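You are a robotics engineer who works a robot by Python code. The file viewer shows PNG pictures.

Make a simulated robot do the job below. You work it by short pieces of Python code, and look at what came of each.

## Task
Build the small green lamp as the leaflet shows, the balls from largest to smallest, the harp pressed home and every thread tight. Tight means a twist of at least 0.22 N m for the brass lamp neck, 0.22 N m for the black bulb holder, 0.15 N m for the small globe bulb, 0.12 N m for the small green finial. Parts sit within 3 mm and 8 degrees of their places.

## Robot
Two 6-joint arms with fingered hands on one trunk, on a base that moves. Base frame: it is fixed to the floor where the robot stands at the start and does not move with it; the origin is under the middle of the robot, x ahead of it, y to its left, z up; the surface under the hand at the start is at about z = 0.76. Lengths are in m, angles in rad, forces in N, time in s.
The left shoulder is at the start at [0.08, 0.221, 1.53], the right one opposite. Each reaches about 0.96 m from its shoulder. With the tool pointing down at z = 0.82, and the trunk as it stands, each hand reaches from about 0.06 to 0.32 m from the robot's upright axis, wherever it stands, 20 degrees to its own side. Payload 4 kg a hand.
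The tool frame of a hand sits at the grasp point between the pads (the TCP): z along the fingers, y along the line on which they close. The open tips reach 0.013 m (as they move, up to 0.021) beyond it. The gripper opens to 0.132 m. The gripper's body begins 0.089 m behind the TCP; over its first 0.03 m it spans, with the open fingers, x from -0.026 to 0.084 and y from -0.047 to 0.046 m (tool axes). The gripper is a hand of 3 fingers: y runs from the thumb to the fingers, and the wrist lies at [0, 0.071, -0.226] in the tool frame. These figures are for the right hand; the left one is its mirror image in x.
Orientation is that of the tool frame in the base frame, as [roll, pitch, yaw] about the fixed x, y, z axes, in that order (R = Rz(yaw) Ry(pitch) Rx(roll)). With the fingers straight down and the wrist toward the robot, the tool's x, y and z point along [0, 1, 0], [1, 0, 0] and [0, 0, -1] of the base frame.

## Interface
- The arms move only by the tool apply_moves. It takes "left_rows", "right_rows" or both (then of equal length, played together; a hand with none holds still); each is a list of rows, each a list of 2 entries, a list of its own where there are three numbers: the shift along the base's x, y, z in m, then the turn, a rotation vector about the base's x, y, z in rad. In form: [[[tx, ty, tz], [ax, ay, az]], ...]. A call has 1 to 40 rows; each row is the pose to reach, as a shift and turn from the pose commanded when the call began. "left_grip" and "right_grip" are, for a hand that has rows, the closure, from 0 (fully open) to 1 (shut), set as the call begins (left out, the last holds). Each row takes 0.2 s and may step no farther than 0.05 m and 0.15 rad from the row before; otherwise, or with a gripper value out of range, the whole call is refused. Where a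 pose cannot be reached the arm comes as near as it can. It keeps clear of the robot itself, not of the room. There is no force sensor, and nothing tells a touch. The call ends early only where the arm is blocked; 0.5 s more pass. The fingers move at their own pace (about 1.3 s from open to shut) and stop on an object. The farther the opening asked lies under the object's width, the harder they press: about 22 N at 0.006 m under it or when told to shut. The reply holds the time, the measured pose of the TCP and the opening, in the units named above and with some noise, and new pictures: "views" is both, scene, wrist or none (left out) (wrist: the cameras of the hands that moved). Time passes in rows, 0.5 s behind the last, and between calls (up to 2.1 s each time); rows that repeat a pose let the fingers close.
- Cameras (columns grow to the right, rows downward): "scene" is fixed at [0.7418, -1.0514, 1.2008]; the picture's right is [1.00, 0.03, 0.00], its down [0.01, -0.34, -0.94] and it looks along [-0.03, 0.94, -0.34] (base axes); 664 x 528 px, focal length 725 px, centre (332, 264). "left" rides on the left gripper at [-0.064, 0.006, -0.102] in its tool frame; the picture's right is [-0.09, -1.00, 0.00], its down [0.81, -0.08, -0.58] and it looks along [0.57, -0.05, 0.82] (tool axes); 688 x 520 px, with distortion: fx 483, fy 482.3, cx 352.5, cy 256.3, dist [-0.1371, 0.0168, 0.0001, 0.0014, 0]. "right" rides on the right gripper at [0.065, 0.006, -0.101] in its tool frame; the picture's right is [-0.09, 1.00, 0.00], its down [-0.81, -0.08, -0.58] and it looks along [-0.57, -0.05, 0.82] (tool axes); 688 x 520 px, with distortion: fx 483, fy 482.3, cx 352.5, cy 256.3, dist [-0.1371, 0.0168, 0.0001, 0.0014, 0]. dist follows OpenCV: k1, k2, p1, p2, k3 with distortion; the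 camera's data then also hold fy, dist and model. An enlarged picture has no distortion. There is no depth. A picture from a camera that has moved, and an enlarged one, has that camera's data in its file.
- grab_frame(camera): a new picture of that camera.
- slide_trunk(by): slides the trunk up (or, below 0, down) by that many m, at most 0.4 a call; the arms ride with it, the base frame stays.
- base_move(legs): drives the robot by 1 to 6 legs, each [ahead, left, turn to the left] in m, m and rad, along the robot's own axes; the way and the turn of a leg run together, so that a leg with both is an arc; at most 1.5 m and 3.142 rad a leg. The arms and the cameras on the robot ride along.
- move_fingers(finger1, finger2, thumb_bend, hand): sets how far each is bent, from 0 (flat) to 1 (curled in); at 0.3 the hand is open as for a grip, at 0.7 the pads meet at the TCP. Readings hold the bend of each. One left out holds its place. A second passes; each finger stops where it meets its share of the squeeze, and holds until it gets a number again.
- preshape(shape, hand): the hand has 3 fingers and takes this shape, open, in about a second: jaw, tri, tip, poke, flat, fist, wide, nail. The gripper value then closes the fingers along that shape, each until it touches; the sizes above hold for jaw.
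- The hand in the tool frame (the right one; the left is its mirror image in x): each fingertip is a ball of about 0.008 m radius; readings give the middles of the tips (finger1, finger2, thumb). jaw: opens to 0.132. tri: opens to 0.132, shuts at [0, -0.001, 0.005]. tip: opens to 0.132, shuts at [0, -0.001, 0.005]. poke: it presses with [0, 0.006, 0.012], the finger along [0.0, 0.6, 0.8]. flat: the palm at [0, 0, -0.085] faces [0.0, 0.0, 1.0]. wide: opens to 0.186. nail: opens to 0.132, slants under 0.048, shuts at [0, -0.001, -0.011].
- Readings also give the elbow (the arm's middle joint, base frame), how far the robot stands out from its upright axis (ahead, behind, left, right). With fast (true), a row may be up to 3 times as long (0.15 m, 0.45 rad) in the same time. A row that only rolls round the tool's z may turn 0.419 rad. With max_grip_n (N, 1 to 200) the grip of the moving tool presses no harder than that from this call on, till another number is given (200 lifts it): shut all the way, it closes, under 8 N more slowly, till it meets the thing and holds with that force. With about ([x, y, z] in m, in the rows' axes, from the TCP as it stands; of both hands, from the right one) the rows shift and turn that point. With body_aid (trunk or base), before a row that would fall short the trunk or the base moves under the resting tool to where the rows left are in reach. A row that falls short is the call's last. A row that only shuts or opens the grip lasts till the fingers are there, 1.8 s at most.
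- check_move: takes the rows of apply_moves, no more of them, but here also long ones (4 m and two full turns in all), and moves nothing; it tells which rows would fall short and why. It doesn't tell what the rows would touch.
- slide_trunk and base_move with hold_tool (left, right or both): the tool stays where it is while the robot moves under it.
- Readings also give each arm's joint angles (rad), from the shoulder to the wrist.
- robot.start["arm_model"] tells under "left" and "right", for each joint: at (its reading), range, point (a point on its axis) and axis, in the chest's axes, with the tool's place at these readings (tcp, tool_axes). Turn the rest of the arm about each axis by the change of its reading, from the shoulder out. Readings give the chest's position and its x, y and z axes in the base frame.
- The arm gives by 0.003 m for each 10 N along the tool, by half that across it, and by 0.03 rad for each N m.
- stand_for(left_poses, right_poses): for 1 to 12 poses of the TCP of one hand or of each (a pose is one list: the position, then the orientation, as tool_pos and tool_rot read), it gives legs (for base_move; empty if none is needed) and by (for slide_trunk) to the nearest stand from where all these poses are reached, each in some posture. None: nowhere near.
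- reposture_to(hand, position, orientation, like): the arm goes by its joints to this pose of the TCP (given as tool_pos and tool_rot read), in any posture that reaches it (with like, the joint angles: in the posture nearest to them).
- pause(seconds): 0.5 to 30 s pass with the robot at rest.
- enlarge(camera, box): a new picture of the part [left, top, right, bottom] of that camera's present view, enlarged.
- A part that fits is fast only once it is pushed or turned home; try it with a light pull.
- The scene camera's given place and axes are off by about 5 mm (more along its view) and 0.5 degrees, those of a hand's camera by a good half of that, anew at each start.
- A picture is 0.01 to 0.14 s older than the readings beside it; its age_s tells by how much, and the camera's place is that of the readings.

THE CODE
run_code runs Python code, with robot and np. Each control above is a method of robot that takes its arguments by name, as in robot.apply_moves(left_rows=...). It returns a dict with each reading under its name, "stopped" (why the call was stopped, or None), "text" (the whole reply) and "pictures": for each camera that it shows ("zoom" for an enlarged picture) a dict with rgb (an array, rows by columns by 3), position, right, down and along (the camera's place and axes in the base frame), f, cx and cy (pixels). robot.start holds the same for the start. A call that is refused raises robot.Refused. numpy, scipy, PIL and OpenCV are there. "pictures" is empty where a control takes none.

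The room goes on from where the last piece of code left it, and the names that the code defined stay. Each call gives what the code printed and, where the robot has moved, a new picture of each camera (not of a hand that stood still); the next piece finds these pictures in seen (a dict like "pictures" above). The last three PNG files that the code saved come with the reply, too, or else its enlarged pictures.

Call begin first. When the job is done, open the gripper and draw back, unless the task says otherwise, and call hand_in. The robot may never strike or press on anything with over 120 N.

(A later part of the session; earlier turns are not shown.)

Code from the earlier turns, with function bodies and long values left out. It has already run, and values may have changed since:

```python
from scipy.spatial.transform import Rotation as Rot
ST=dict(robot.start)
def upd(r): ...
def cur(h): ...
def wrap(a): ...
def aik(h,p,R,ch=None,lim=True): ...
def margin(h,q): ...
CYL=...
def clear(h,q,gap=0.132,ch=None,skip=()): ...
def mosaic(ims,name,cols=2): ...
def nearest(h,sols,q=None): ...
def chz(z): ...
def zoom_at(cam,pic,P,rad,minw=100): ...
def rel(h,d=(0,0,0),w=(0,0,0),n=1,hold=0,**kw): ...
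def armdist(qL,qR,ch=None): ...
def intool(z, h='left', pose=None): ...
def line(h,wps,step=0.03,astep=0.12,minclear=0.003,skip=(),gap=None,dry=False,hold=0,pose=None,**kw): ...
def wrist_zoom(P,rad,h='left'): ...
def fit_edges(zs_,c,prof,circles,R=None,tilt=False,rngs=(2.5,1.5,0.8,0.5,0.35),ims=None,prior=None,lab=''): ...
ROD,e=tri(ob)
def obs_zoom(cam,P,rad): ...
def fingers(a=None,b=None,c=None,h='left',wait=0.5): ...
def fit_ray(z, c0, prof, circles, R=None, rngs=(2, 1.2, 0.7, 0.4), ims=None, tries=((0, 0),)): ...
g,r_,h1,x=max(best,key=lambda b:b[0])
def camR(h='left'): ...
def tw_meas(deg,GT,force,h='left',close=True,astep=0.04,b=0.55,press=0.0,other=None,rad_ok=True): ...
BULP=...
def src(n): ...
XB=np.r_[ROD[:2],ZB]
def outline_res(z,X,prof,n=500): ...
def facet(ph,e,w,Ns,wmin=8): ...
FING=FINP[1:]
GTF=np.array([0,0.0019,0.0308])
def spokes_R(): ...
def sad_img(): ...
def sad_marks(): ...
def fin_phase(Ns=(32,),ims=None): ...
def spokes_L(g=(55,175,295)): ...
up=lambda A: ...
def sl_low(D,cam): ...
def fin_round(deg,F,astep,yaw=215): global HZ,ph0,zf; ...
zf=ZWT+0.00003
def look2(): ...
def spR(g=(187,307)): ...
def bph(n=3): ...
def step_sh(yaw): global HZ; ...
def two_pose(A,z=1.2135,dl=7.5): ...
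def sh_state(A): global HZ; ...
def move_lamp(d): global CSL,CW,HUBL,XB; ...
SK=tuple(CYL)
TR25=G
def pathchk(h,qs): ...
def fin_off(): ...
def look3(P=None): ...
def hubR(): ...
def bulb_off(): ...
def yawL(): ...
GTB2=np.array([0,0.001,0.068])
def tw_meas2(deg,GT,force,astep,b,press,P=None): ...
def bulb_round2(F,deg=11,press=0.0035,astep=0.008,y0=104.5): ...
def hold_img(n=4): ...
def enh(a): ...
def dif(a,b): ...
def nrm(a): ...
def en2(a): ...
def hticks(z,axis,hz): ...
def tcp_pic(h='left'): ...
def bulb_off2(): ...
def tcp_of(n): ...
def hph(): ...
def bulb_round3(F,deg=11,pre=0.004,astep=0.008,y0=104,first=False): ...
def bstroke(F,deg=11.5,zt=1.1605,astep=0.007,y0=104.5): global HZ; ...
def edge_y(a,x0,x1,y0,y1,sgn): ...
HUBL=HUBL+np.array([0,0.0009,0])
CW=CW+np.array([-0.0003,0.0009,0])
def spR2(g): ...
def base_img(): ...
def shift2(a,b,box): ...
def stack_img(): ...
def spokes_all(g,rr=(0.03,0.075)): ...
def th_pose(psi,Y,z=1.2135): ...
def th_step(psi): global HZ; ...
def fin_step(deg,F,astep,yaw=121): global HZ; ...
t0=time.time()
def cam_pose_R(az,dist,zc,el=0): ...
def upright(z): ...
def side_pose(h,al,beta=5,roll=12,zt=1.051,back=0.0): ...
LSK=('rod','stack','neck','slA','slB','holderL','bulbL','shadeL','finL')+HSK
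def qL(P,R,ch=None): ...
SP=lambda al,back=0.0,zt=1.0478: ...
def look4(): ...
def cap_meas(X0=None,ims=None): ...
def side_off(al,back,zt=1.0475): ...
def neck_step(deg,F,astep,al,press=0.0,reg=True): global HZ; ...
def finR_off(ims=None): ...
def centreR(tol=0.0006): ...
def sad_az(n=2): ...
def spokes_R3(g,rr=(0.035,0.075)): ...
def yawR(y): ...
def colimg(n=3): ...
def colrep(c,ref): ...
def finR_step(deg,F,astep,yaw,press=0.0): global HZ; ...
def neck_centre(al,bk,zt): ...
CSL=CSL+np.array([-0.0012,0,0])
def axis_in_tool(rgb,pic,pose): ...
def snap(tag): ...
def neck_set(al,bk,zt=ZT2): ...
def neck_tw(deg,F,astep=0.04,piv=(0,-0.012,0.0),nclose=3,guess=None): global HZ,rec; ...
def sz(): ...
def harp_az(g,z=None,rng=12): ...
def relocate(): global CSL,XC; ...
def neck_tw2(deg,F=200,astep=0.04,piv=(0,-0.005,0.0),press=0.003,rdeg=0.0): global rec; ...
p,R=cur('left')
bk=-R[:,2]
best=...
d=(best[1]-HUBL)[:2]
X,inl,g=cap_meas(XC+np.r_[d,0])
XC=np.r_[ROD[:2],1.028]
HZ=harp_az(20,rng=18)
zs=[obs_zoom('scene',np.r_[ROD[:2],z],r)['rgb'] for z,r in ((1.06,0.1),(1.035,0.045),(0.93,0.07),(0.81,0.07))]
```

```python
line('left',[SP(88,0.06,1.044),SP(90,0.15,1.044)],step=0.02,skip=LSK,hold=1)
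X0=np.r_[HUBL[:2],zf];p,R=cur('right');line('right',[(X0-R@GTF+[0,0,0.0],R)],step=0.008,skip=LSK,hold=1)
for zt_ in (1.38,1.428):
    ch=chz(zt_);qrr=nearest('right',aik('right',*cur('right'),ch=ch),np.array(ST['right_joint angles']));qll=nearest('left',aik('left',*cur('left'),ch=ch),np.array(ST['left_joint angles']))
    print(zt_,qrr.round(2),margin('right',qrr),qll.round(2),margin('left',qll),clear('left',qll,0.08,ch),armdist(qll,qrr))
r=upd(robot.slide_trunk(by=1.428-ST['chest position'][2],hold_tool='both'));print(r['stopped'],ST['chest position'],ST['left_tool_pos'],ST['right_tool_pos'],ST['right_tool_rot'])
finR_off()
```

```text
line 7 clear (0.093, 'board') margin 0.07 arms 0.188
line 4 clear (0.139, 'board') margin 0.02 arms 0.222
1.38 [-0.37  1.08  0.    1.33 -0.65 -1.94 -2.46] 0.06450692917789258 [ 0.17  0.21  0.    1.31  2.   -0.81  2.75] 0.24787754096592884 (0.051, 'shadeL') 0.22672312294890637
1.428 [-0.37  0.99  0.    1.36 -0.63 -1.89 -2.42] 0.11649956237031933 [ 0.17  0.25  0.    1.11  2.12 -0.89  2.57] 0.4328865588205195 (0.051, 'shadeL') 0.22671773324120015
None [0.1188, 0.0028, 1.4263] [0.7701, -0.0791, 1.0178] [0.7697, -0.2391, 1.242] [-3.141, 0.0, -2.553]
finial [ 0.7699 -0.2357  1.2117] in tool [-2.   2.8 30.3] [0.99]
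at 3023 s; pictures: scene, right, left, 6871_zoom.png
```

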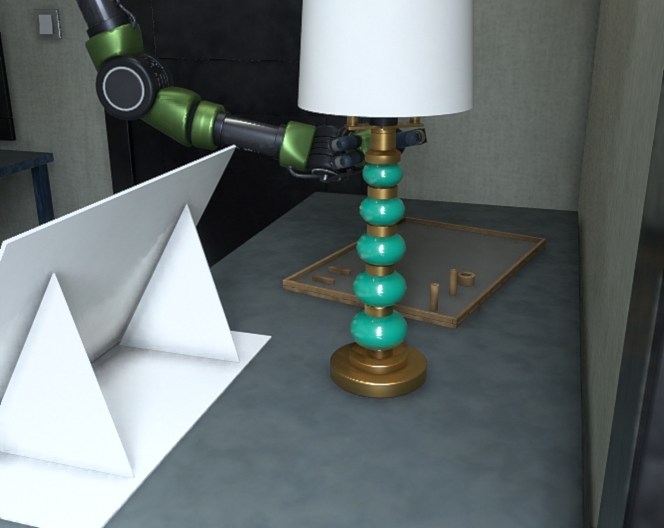

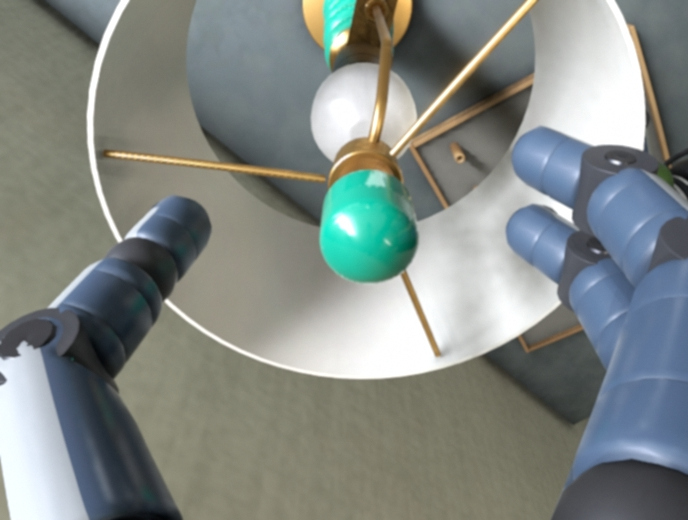

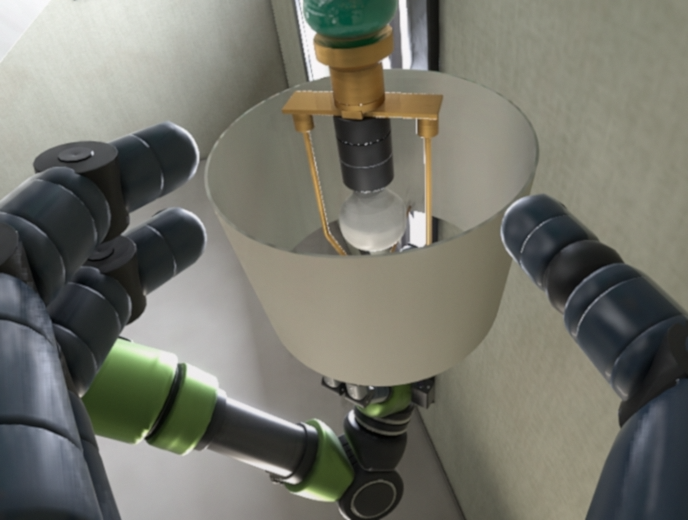

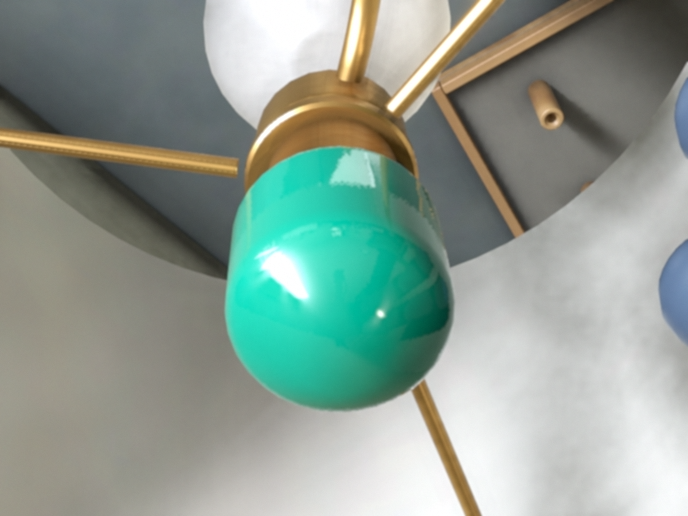

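```python
fingers(0.58,0.58,0.58,h='right');centreR()
s=spokes_R3(49);print('rel',s-HZ)
def finR2(deg,F,astep,yaw,press=0.0):
    global HZ,SPK
    yawR(yaw);centreR();b0=base_img();s0=SPK
    T=tw_meas(deg,GTF,F,h='right',astep=astep,b=0.58,press=press)
    if press: rel('right',[0,0,press],hold=1)
    SPK=spokes_R3(SPK-deg*0.4);HZ=harp_az(SPK-32,rng=4);sh=shift2(b0,base_img(),(60,300,600,528));print('   => T %.2f shade CW %.1f spokes %.1f rel %.1f base px'%(T,s0-SPK,SPK,SPK-HZ),sh);return T
SPK=s
finR2(20,200,0.03,144,press=0.002)
finR2(20,200,0.02,144,press=0.003)
```

```text
tips [[11.3, 30.6, 5.6], [-11.5, 30.1, 4.6], [0.0, -31.6, 4.2]] [0.57, 0.57, 0.57]
finial [ 0.7698 -0.2355  1.2116] in tool [-2.1  2.9 30.8] [0.97]
finial [ 0.7689 -0.2359  1.2113] in tool [-1.   2.1 30.9] [0.97]
finial [ 0.7688 -0.236   1.2113] in tool [-0.8  2.  31. ] [0.97]
   spokes R [49.5, 49.6, 51.1] 0.89
rel 34.16666666666665
finial [ 0.7701 -0.2354  1.2099] in tool [ 0.3  1.6 31.1] [0.96]
spring [-0.0015 -0.0007 -0.0023] later [-0.0015 -0.0007 -0.0014] -> 0.08 / 0.05 Nm gap 0.0178
   spokes R [49.0, 49.1, 50.7] 0.9
   harp az 15.9 (dx 0.76 mm, 0.47)
   => T 0.08 shade CW 0.5 spokes 49.6 rel 33.7 base px [-0.01 -0.01]
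finial [ 0.7704 -0.2355  1.211 ] in tool [ 1.2  2.2 31.3] [0.98]
finial [ 0.7695 -0.2358  1.2106] in tool [ 0.3  1.5 30.7] [0.98]
spring [-0.0042  0.0021 -0.0009] later [-0.0037  0.002   0.0008] -> 0.03 / -0.03 Nm gap 0.0184
   spokes R [45.9, 46.3, 48.0] 0.89
   harp az 13.1 (dx 0.76 mm, 0.48)
   => T 0.03 shade CW 2.9 spokes 46.7 rel 33.6 base px [-0.02 -0.01]
at 3044 s; pictures: scene, right, 6946_zoom.png, 6948_zoom.png, 6950_zoom.png
```

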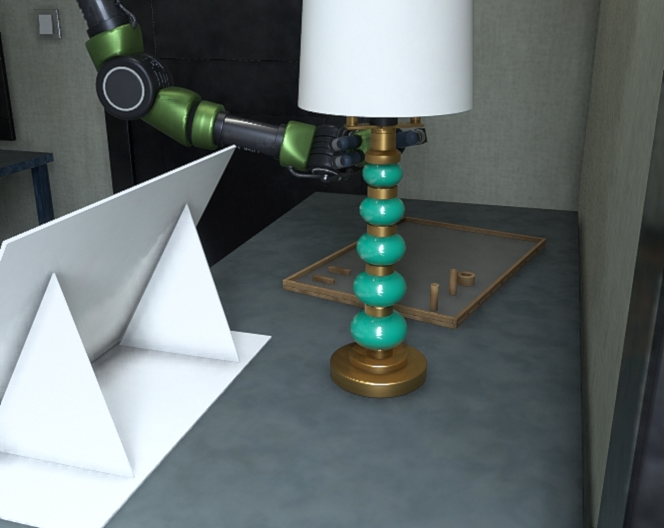

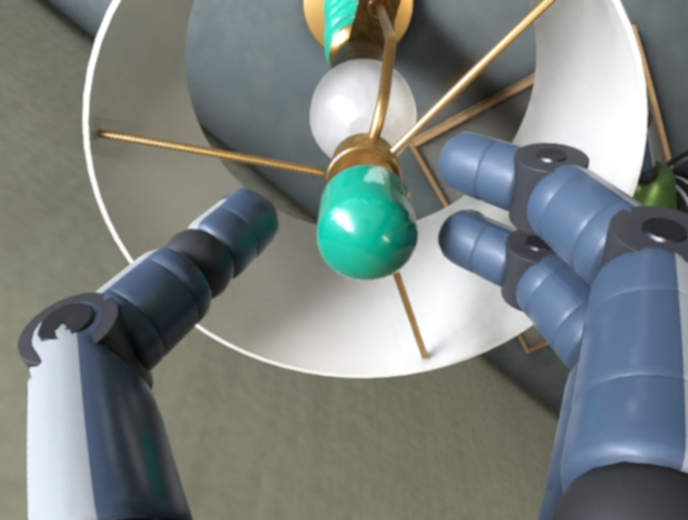

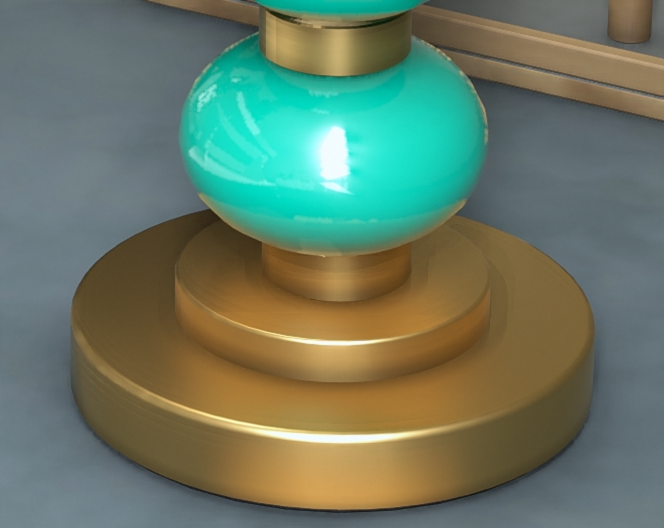

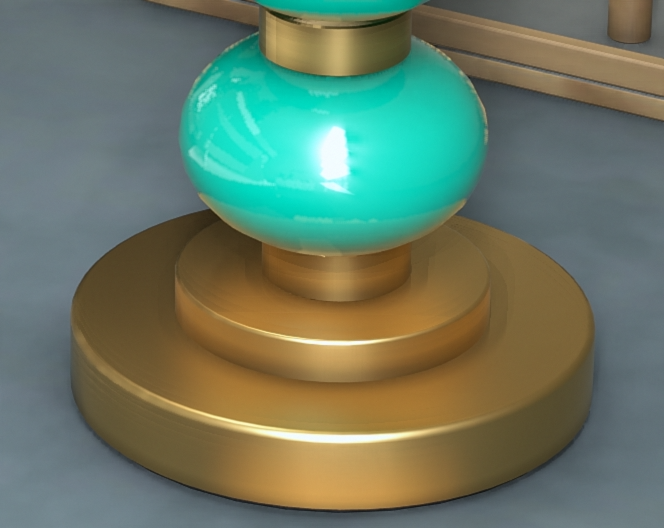

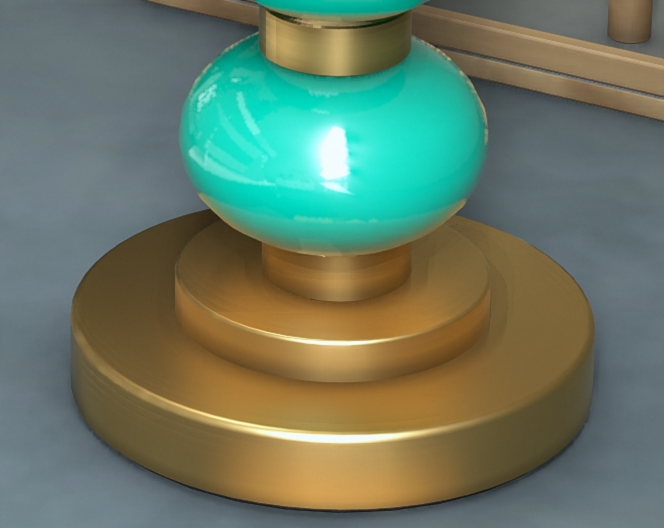

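```python
for i in range(3):
    T=finR2(20,200,0.02,144,press=0.003)
```

```text
finial [ 0.7699 -0.2358  1.2106] in tool [ 0.2  1.2 30.6] [0.96]
finial [ 0.7702 -0.2371  1.2106] in tool [ 0.4  1.9 30.6] [0.96]
spring [ 0.0001  0.0032 -0.0036] later [ 0.0003  0.0029 -0.0021] -> 0.12 / 0.07 Nm gap 0.0187
   spokes R [44.3, 44.6, 46.1] 0.89
   harp az 11.9 (dx 0.76 mm, 0.47)
   => T 0.12 shade CW 1.7 spokes 45.0 rel 33.1 base px [-0.05 -0.  ]
finial [ 0.7696 -0.236   1.2105] in tool [-0.3  2.7 31.4] [0.98]
finial [ 0.77   -0.2366  1.2112] in tool [-0.2  2.2 30.9] [0.99]
spring [-0.0009  0.0035 -0.0054] later [-0.0008  0.0032 -0.0047] -> 0.18 / 0.16 Nm gap 0.018
   spokes R [43.8, 44.1, 45.5] 0.94
   harp az 11.4 (dx 0.68 mm, 0.48)
   => T 0.18 shade CW 0.5 spokes 44.5 rel 33.1 base px [-0.06 -0.02]
finial [ 0.7697 -0.2342  1.2105] in tool [ 0.1  1.9 30.3] [0.96]
spring [-0.0016  0.0028 -0.0126] later [-0.0015  0.0023 -0.0101] -> 0.42 / 0.34 Nm gap 0.017
   spokes R [43.5, 43.7, 45.6] 0.8
   harp az 11.5 (dx 0.68 mm, 0.47)
   => T 0.42 shade CW 0.2 spokes 44.3 rel 32.8 base px [-0.26 -0.  ]
at 3072 s; pictures: scene, 7043_zoom.png, 7045_zoom.png, 7047_zoom.png
```

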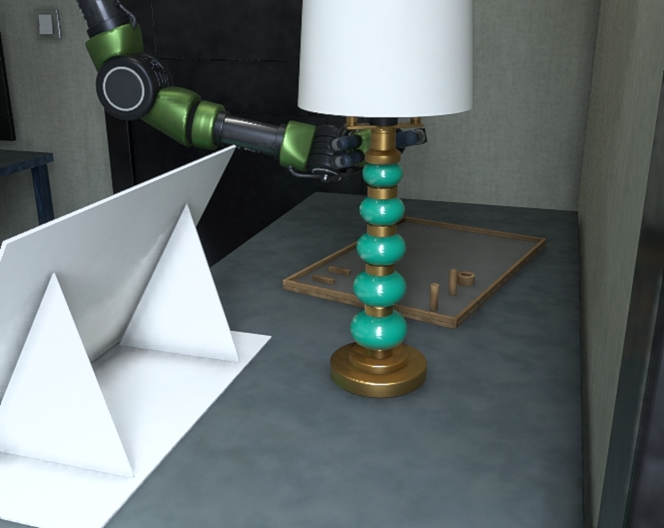

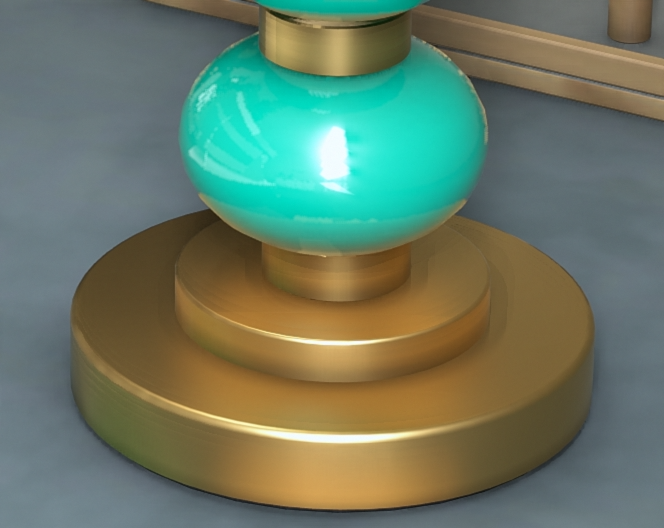

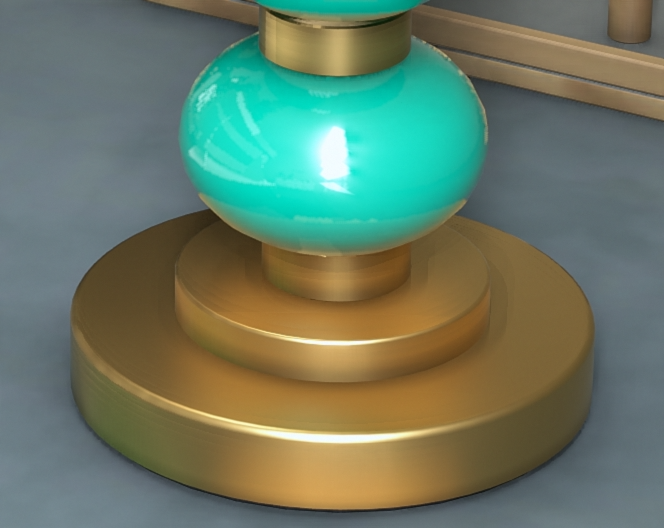

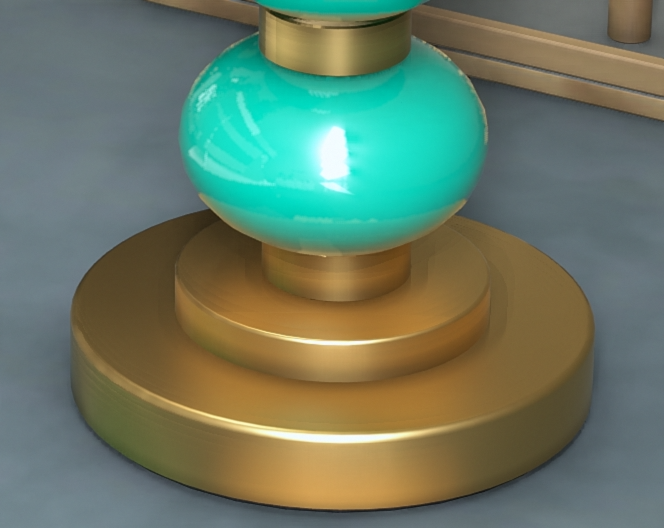

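```python
import time
fingers(0.52,0.52,0.52,h='right')
yawR(130);centreR()
p,R=tcp_pic('right');print(p,np.degrees(np.arctan2(R[1,1],R[0,1])))
line('right',[(cur('right')[0]+[0,0,-0.07],cur('right')[1])],step=0.01,skip=SK,dry=True)
line('left',[SP(90,0.075,1.040)],step=0.02,skip=LSK,hold=1)
rel('right',[0,0,-0.034],n=5,hold=1)
print(tcp_pic('right')[0],ST['right_joint angles'])
```

```text
tips [[11.4, 37.1, 4.9], [-11.6, 36.4, 4.1], [-0.6, -36.5, 3.7]] [0.52, 0.52, 0.52]
finial [ 0.7707 -0.2367  1.2106] in tool [ 0.2  0.8 30. ] [0.96]
finial [ 0.769  -0.236   1.2117] in tool [ 0.4  1.4 31.1] [0.97]
finial [ 0.769  -0.236   1.2117] in tool [ 0.4  1.6 31.2] [0.97]
[ 0.7715 -0.2371  1.241 ] 129.9216122040279
line 8 clear (0.149, 'board') margin 0.16 arms 0.174
line 4 clear (0.092, 'board') margin 0.46 arms 0.201
[ 0.7723 -0.2393  1.2064] [-0.365, 0.915, 0.0, 1.414, -0.572, -1.827, -2.48]
at 3078 s; pictures: scene, right, left, 7054_zoom.png, 7057_zoom.png, 7060_zoom.png
```

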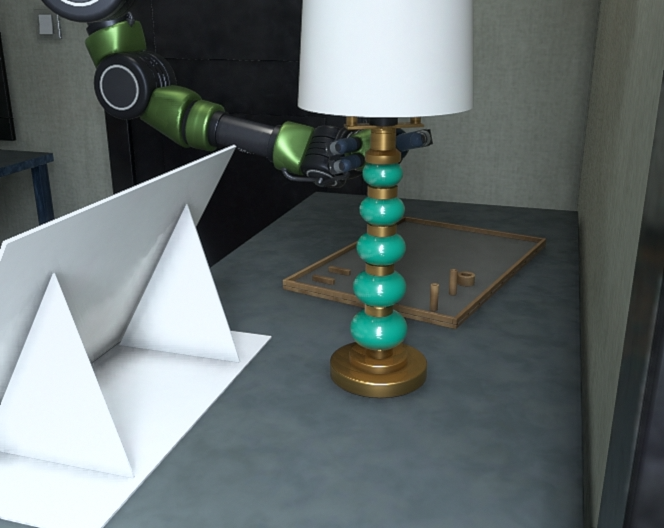

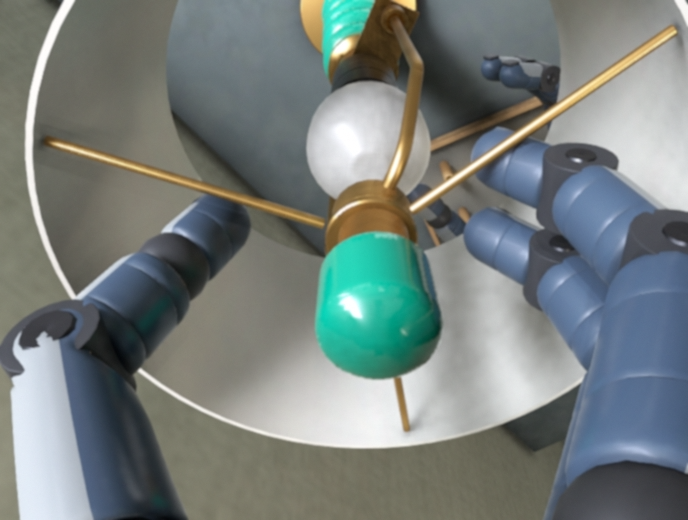

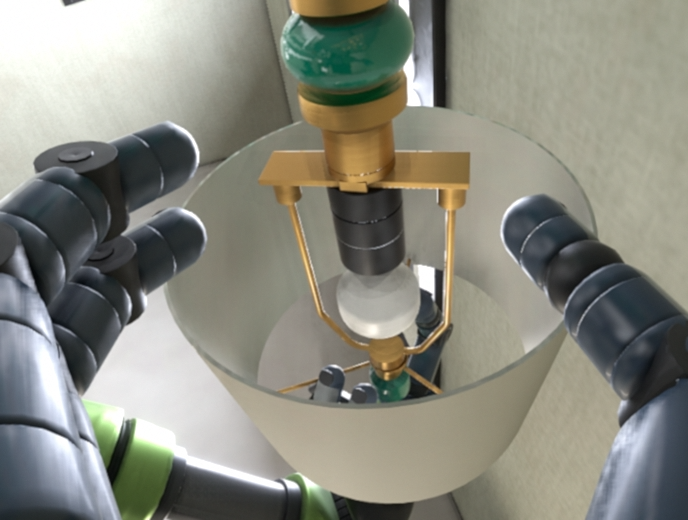

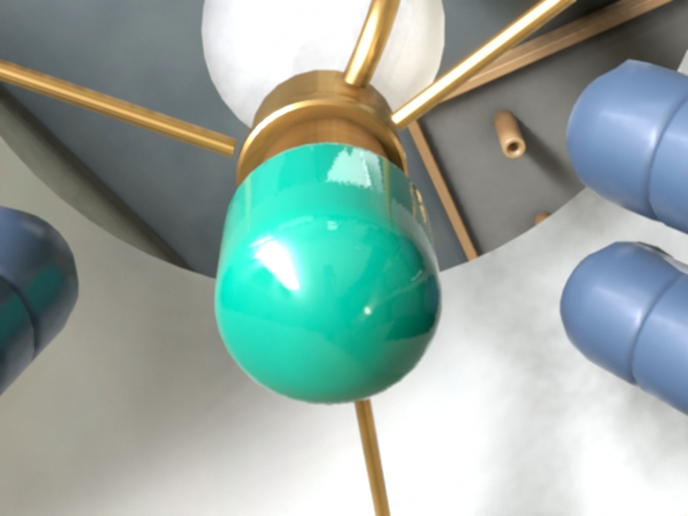

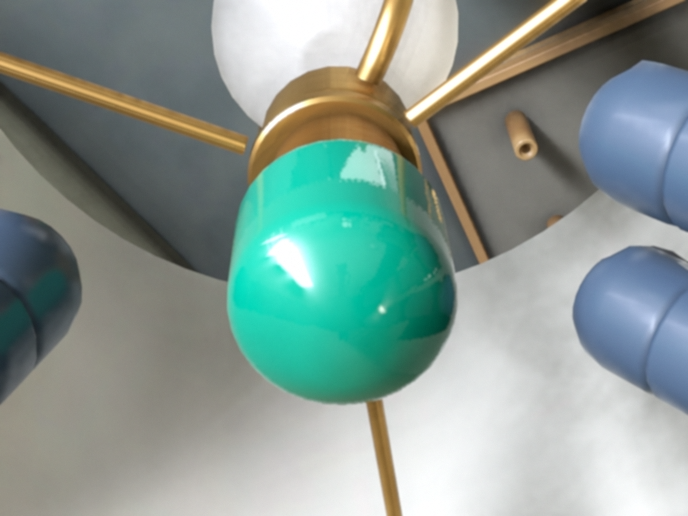

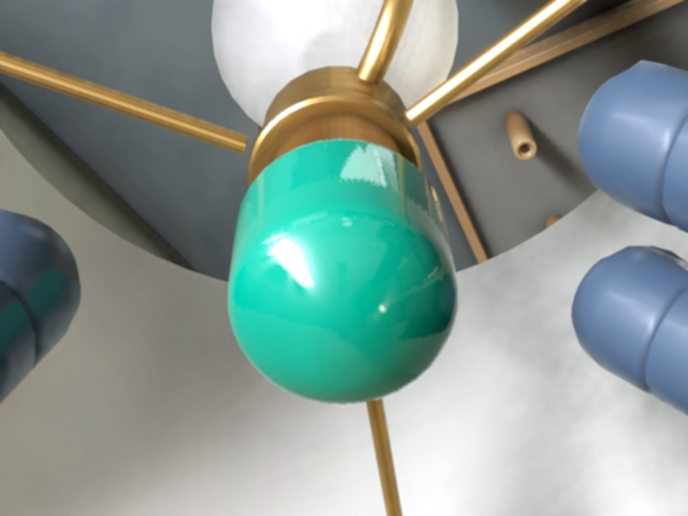

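```python
def bulbR():
    p,R=tcp_pic('right');z=intool(robot.grab_frame(camera='right')['pictures']['right'],'right',(p,R));z=intool(zoom_at('right',z,XB+[0,0,0.055],0.035),'right',(p,R))
    x,g=fit_ray(z,XB,BULP,[],tries=TR25);X,_,inl=fit_edges(z,x,BULP,[],prior=[10,10,10]);e=R.T@(X-p)
    ph,ee,w,L=outline_res(z,X,BULP);o,f=facet(ph,ee,w,(32,))
    return e,inl,o[0],z
p,R=tcp_pic('right');rel('right',[0,0,1.187-p[2]],n=3,hold=1);e,inl,o,z=bulbR();print((e*1000).round(1),inl,o)
p,R=tcp_pic('right');d=R@np.r_[e[0],e[1]-0.0008,0];assert np.linalg.norm(d)<0.004
rel('right',d*0.8+[0,0,1.1725-p[2]],n=3,hold=1);e,inl,o,z=bulbR();print((e*1000).round(1),inl,o,tcp_pic('right')[0])
zl=wrist_zoom(np.r_[ROD[:2],1.09],0.025);zl2=wrist_zoom(np.r_[ROD[:2],1.17],0.06)
mosaic([z['rgb'],zl['rgb'][::-1,::-1],zl2['rgb'][::-1,::-1]],'/tmp/a.png',2);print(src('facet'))
```

```text
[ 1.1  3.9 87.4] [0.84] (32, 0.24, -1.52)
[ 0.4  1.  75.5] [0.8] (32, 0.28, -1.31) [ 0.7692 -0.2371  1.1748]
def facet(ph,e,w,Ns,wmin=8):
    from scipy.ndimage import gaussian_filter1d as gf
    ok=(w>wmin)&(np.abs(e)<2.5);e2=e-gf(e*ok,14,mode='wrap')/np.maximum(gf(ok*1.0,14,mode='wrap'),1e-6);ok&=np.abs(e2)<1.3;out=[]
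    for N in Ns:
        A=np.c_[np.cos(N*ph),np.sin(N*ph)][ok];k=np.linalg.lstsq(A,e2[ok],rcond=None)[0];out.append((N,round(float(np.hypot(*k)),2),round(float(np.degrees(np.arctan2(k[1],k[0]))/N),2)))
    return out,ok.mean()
at 3081 s; pictures: scene, right, a.png
```

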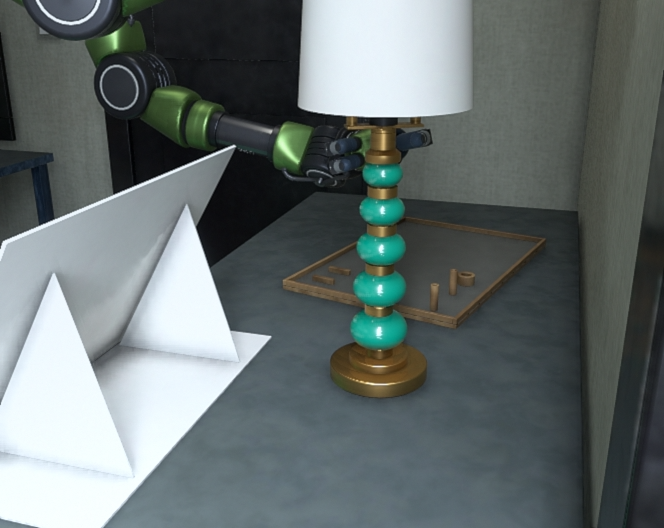

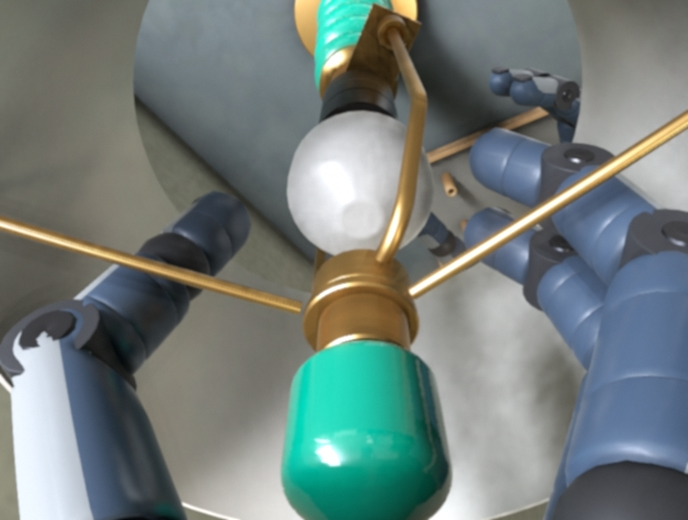

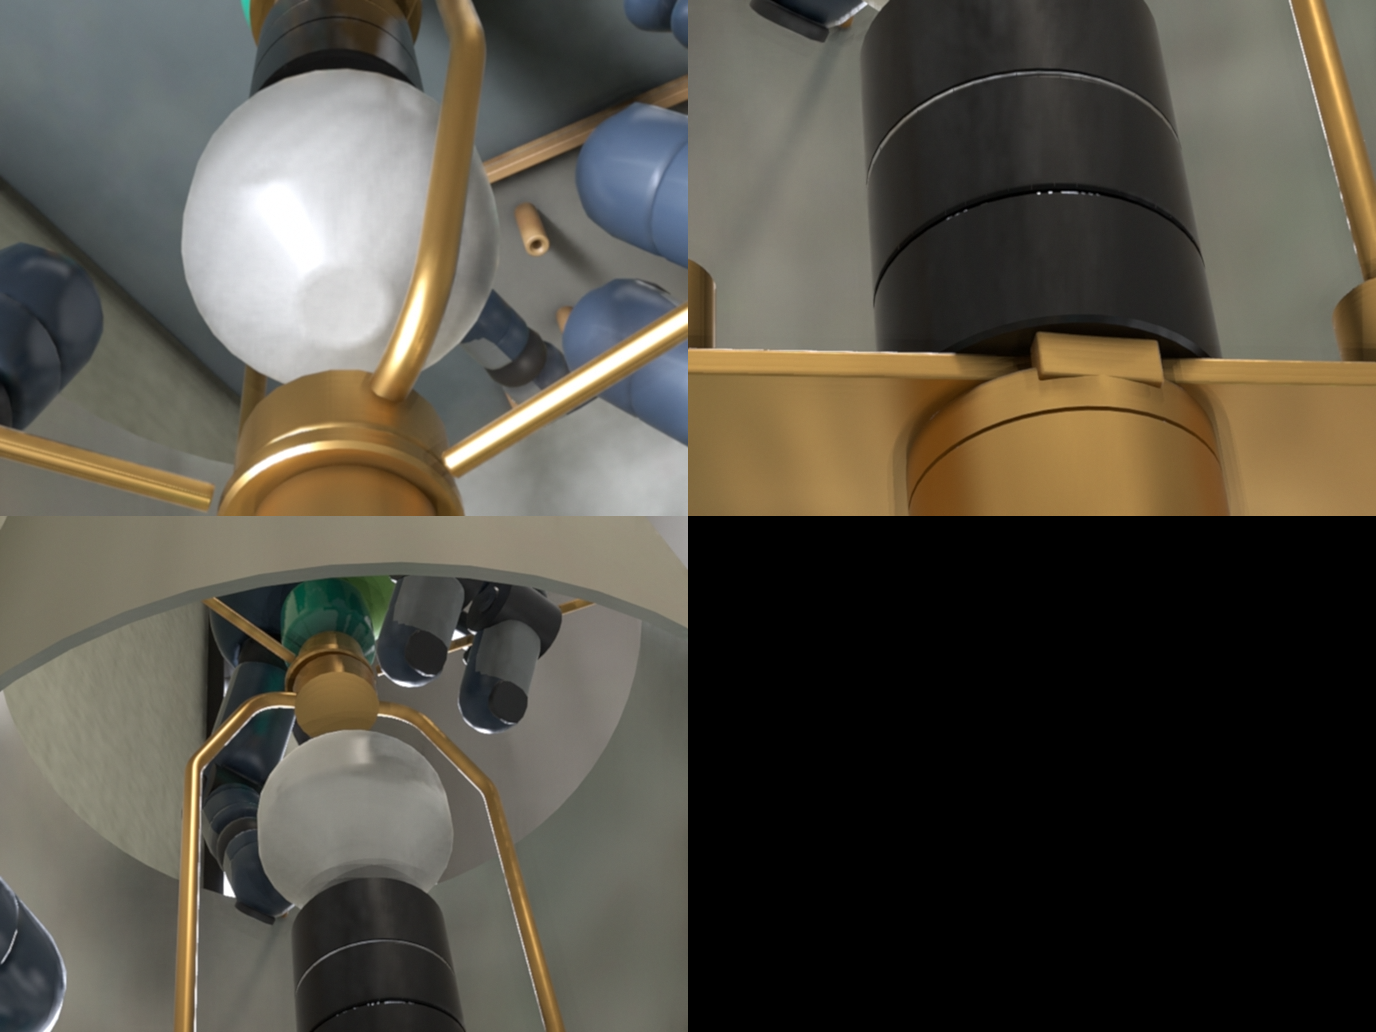

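```python
def yaw_to(y,GT=GTB2,n=2):
    p,R=tcp_pic('right');rel('right',w=[0,0,wrap(np.radians(y)-np.arctan2(R[1,1],R[0,1]))],n=n,hold=1,about=(R@GT).tolist())
def holimg(n=3): return np.mean([robot.enlarge(camera='left',box=HBOX)['pictures']['zoom']['rgb'].astype(np.float32) for i in range(n)],0)
HBOX=[300,170,440,276]
BLOG=[]
def bstrokeR(F=200,deg=11.0,zt=1.1615,astep=0.007,y0=133,look=False):
    global HZ,BPH
    for k in range(3):
        e,inl,o,z=bulbR();p,R=tcp_pic('right');d=R@np.r_[e[0],e[1]-0.0008,0]
        assert np.linalg.norm(d)<0.004 and inl[0]>0.55,(e,inl)
        if np.linalg.norm(d)<0.0007: break
        rel('right',d*0.8,n=1,hold=1)
    a=o[2];p,R=tcp_pic('right');rel('right',[0,0,zt-p[2]],n=3,hold=1);z1=tcp_pic('right')[0][2]
    h='right';p,R1=cur(h);n=max(2,int(np.ceil(np.radians(deg)/astep)))
    upd(robot.apply_moves(right_rows=[[[0,0,0],[0,0,0]]]*4,right_grip=1.0,max_grip_n=F));g0=ST['right_finger_gap']
    ok=g0>0.034
    if ok:
        r=upd(robot.apply_moves(right_rows=[[[0,0,0],[0,0,-np.radians(deg)*i/n]] for i in range(1,n+1)],about=(R1@GTB2).tolist(),views='wrist'))
        z=r['pictures'][h];A=np.array([z['right'],z['down'],z['along']]).T
    g=ST['right_finger_gap'];tips=(np.array(ST['right_fingertips'])*1000).round(1).tolist()
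    if look: mosaic([robot.grab_frame(camera='right')['pictures']['right']['rgb'],robot.grab_frame(camera='left')['pictures']['left']['rgb'][::-1,::-1]],'/tmp/a.png',2)
    upd(robot.move_fingers(hand=h,finger1=0.52,finger2=0.52,thumb_bend=0.52));upd(robot.pause(seconds=0.5));B,_=camR(h)
    assert ok,('gap',g0,tips)
    T=-Rot.from_matrix(B@A.T).as_rotvec()[2]/0.03
    p,R=tcp_pic(h);rel(h,[0,0,1.1715-p[2]],n=2);yaw_to(y0)
    e,inl,o,z=bulbR();t=(a-o[2]+2)%11.25-2;hz=harp_az(HZ,rng=4);BLOG.append((round(T,2),round(t,1),round(hz,1),o[2]))
    print('  z %.4f gap %.4f/%.4f T %.2f bulb CW %.1f harp %.1f'%(z1,g0,g,T,t,hz),(e*1000).round(1),tips if look else '')
    assert abs(hz-HZ)<2.5,'harp turned'
    return t
yaw_to(133);h0=holimg()
t0=time.time();bstrokeR(look=True);print(time.time()-t0)
h1=holimg();mosaic([np.clip(x*2.2,0,255).astype(np.uint8) for x in(h0,h1)],'/tmp/b.png',2)
```

```text
Traceback (most recent call last):
  File "code487", line 31, in <module>
    t0=time.time();bstrokeR(look=True);print(time.time()-t0)
                   ~~~~~~~~^^^^^^^^^^^
  File "code487", line 23, in bstrokeR
    assert ok,('gap',g0,tips)
           ^^
AssertionError: ('gap', 0.033, [[12.0, 22.5, 4.1], [-11.9, 23.7, 5.2], [-0.4, -25.0, 2.5]])
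at 3086 s; pictures: scene, right, a.png
```

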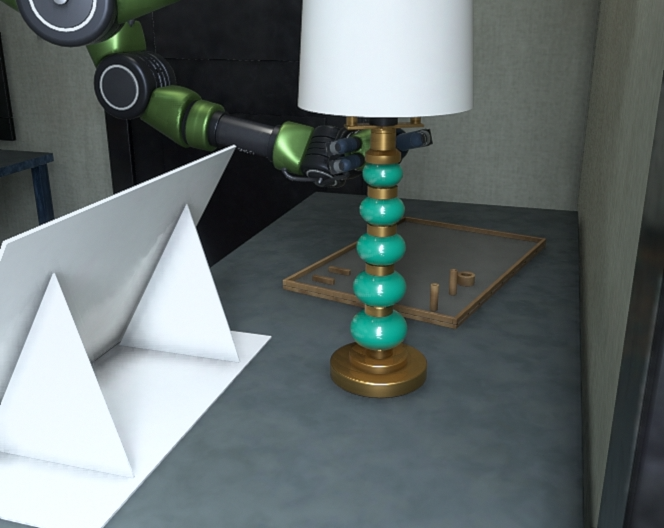

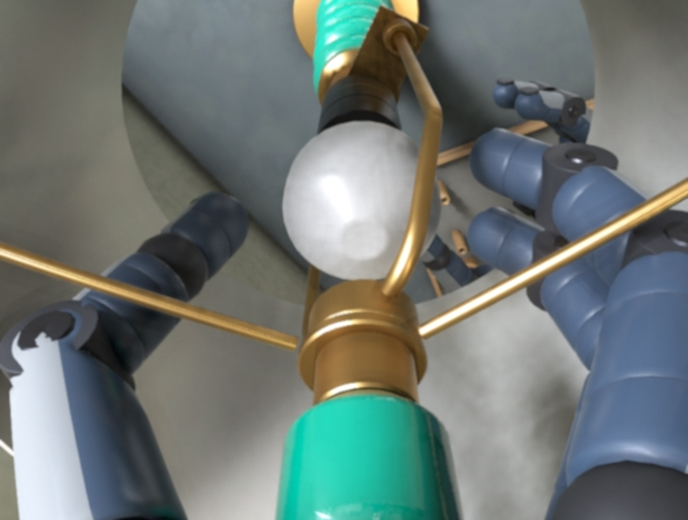

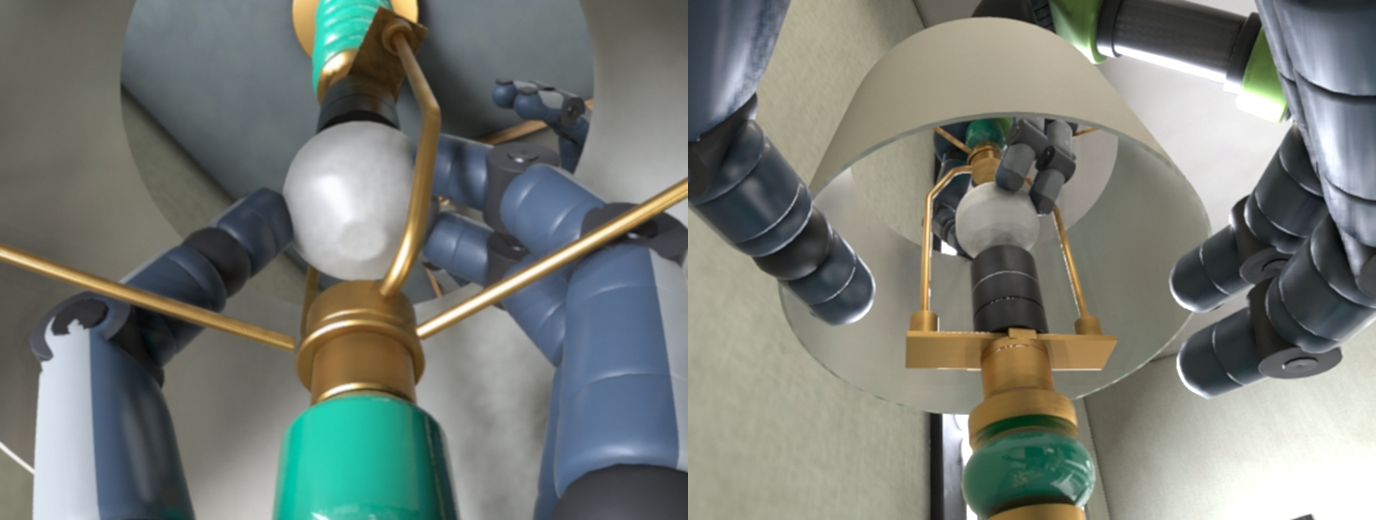

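```python
print(tcp_pic('right')[0],(bulbR()[0]*1000).round(1))
p,R=tcp_pic('right');rel('right',[0,0,1.1715-p[2]],n=2,hold=1)
exec(src('bstrokeR').replace('g0>0.034','g0>0.030'))
t0=time.time();bstrokeR(zt=1.1605,look=True);print(time.time()-t0)
h1=holimg();mosaic([np.clip(x*2.2,0,255).astype(np.uint8) for x in(h0,h1)],'/tmp/b.png',2)
```

```text
[ 0.7712 -0.236   1.1631] [ 1.2  1.1 63.9]
   harp az 11.4 (dx 0.60 mm, 0.47)
  z 1.1624 gap 0.0336/0.0335 T 0.57 bulb CW 1.8 harp 11.4 [-0.1  1.4 70.5] [[11.6, 22.7, 5.1], [-12.2, 26.1, 5.5], [0.0, -24.1, 3.1]]
70.23370599746704
at 3099 s; pictures: scene, right, a.png, b.png
```

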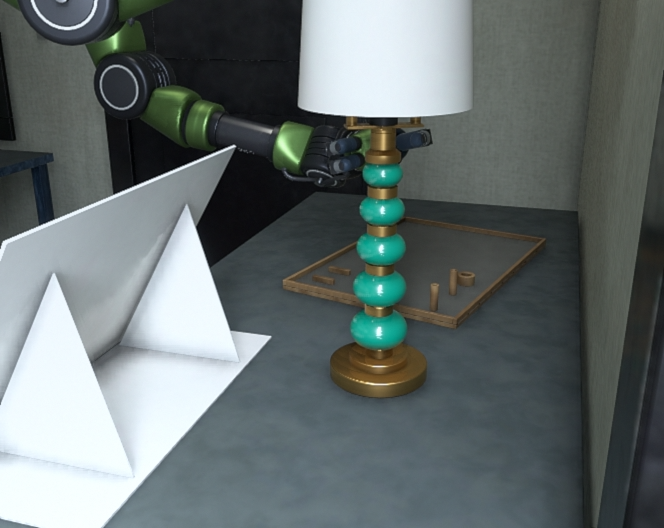

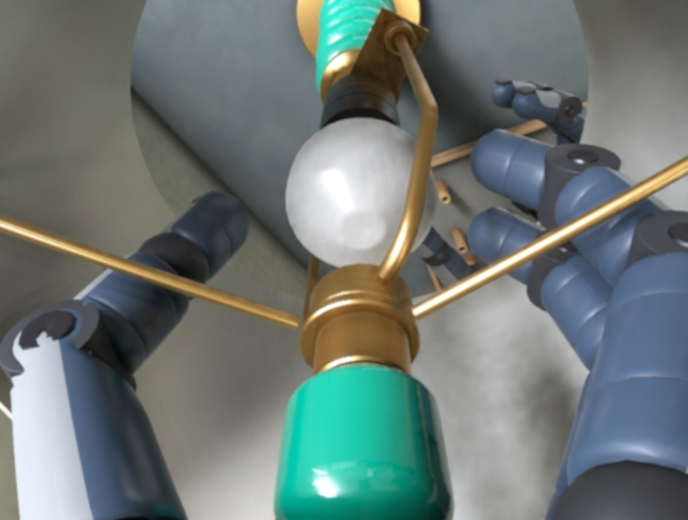

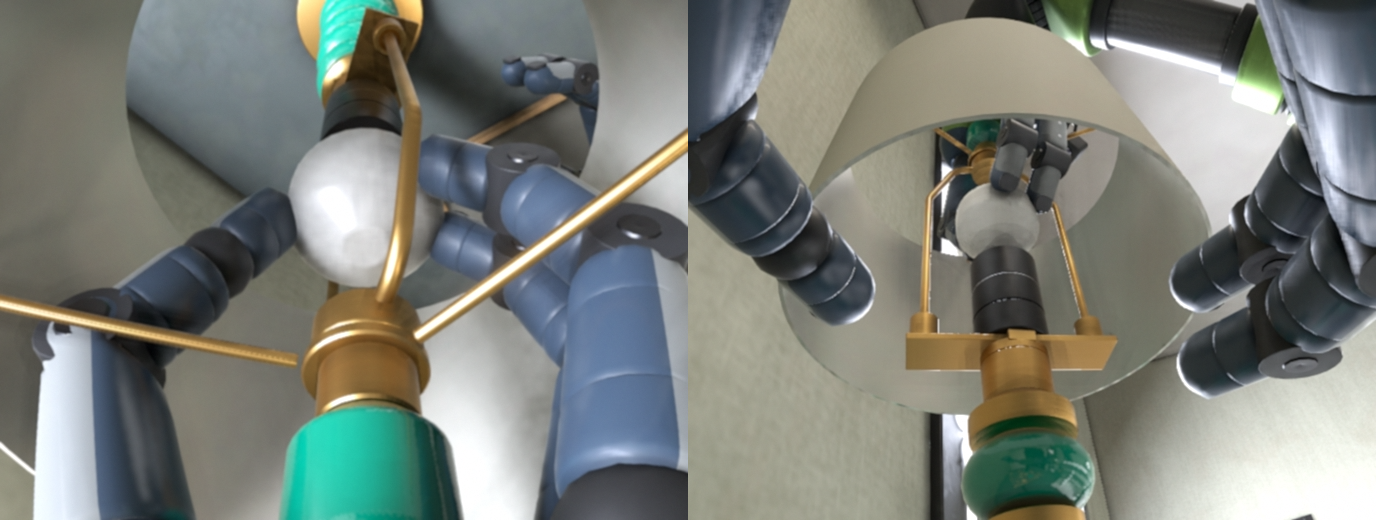

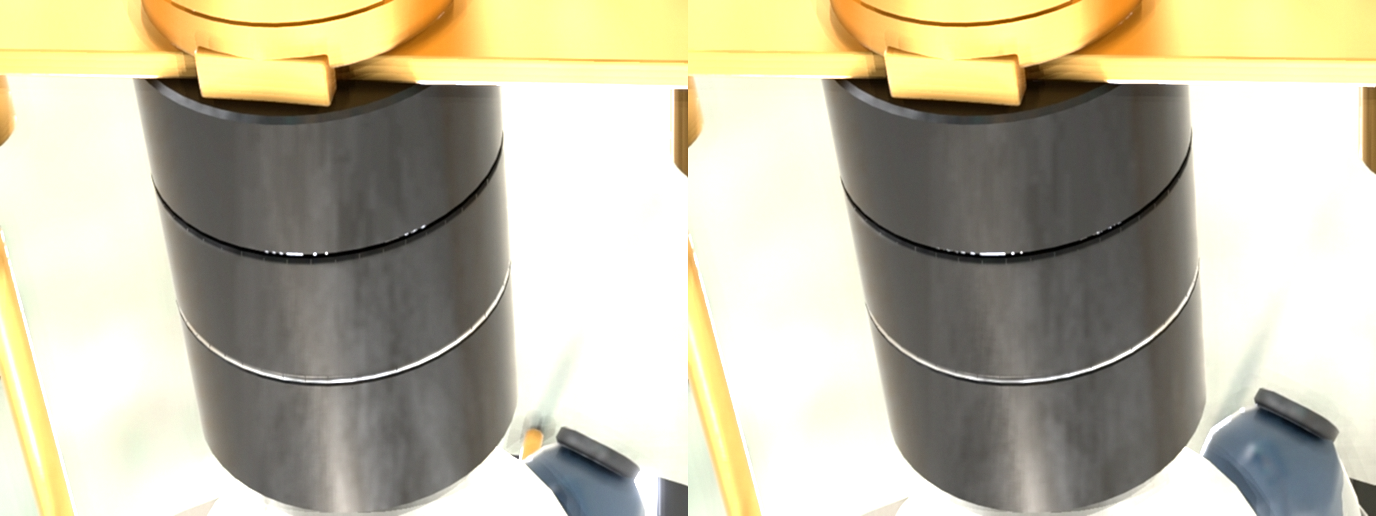

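```python
t0=time.time()
for i in range(5): bstrokeR(zt=1.1605,astep=0.008)
print(time.time()-t0,sum(b[1] for b in BLOG));print(spokes_R3(SPK))
```

```text
harp az 11.4 (dx 0.60 mm, 0.47)
  z 1.1630 gap 0.0335/0.0335 T 0.59 bulb CW 1.4 harp 11.4 [ 0.8  1.6 72.5] 
   harp az 11.3 (dx 0.68 mm, 0.48)
  z 1.1611 gap 0.0359/0.0333 T 0.80 bulb CW 1.3 harp 11.3 [ 0.3  0.5 69.9] 
   harp az 11.4 (dx 0.68 mm, 0.47)
  z 1.1617 gap 0.0336/0.0336 T 0.43 bulb CW 1.3 harp 11.4 [-1.2  0.7 71.1] 
   harp az 11.2 (dx 0.68 mm, 0.48)
  z 1.1619 gap 0.0333/0.0333 T 0.52 bulb CW 1.2 harp 11.2 [ 0.5  1.6 70.2] 
   harp az 11.3 (dx 0.68 mm, 0.48)
  z 1.1623 gap 0.0363/0.0337 T 0.54 bulb CW 1.0 harp 11.3 [ 0.3  1.5 72.1] 
336.65628123283386 8.0
   spokes R [58.8, 44.3, 44.1] 0.6
49.06666666666666
at 3155 s; pictures: scene, 7256_zoom.png, 7258_zoom.png, 7261_zoom.png
```

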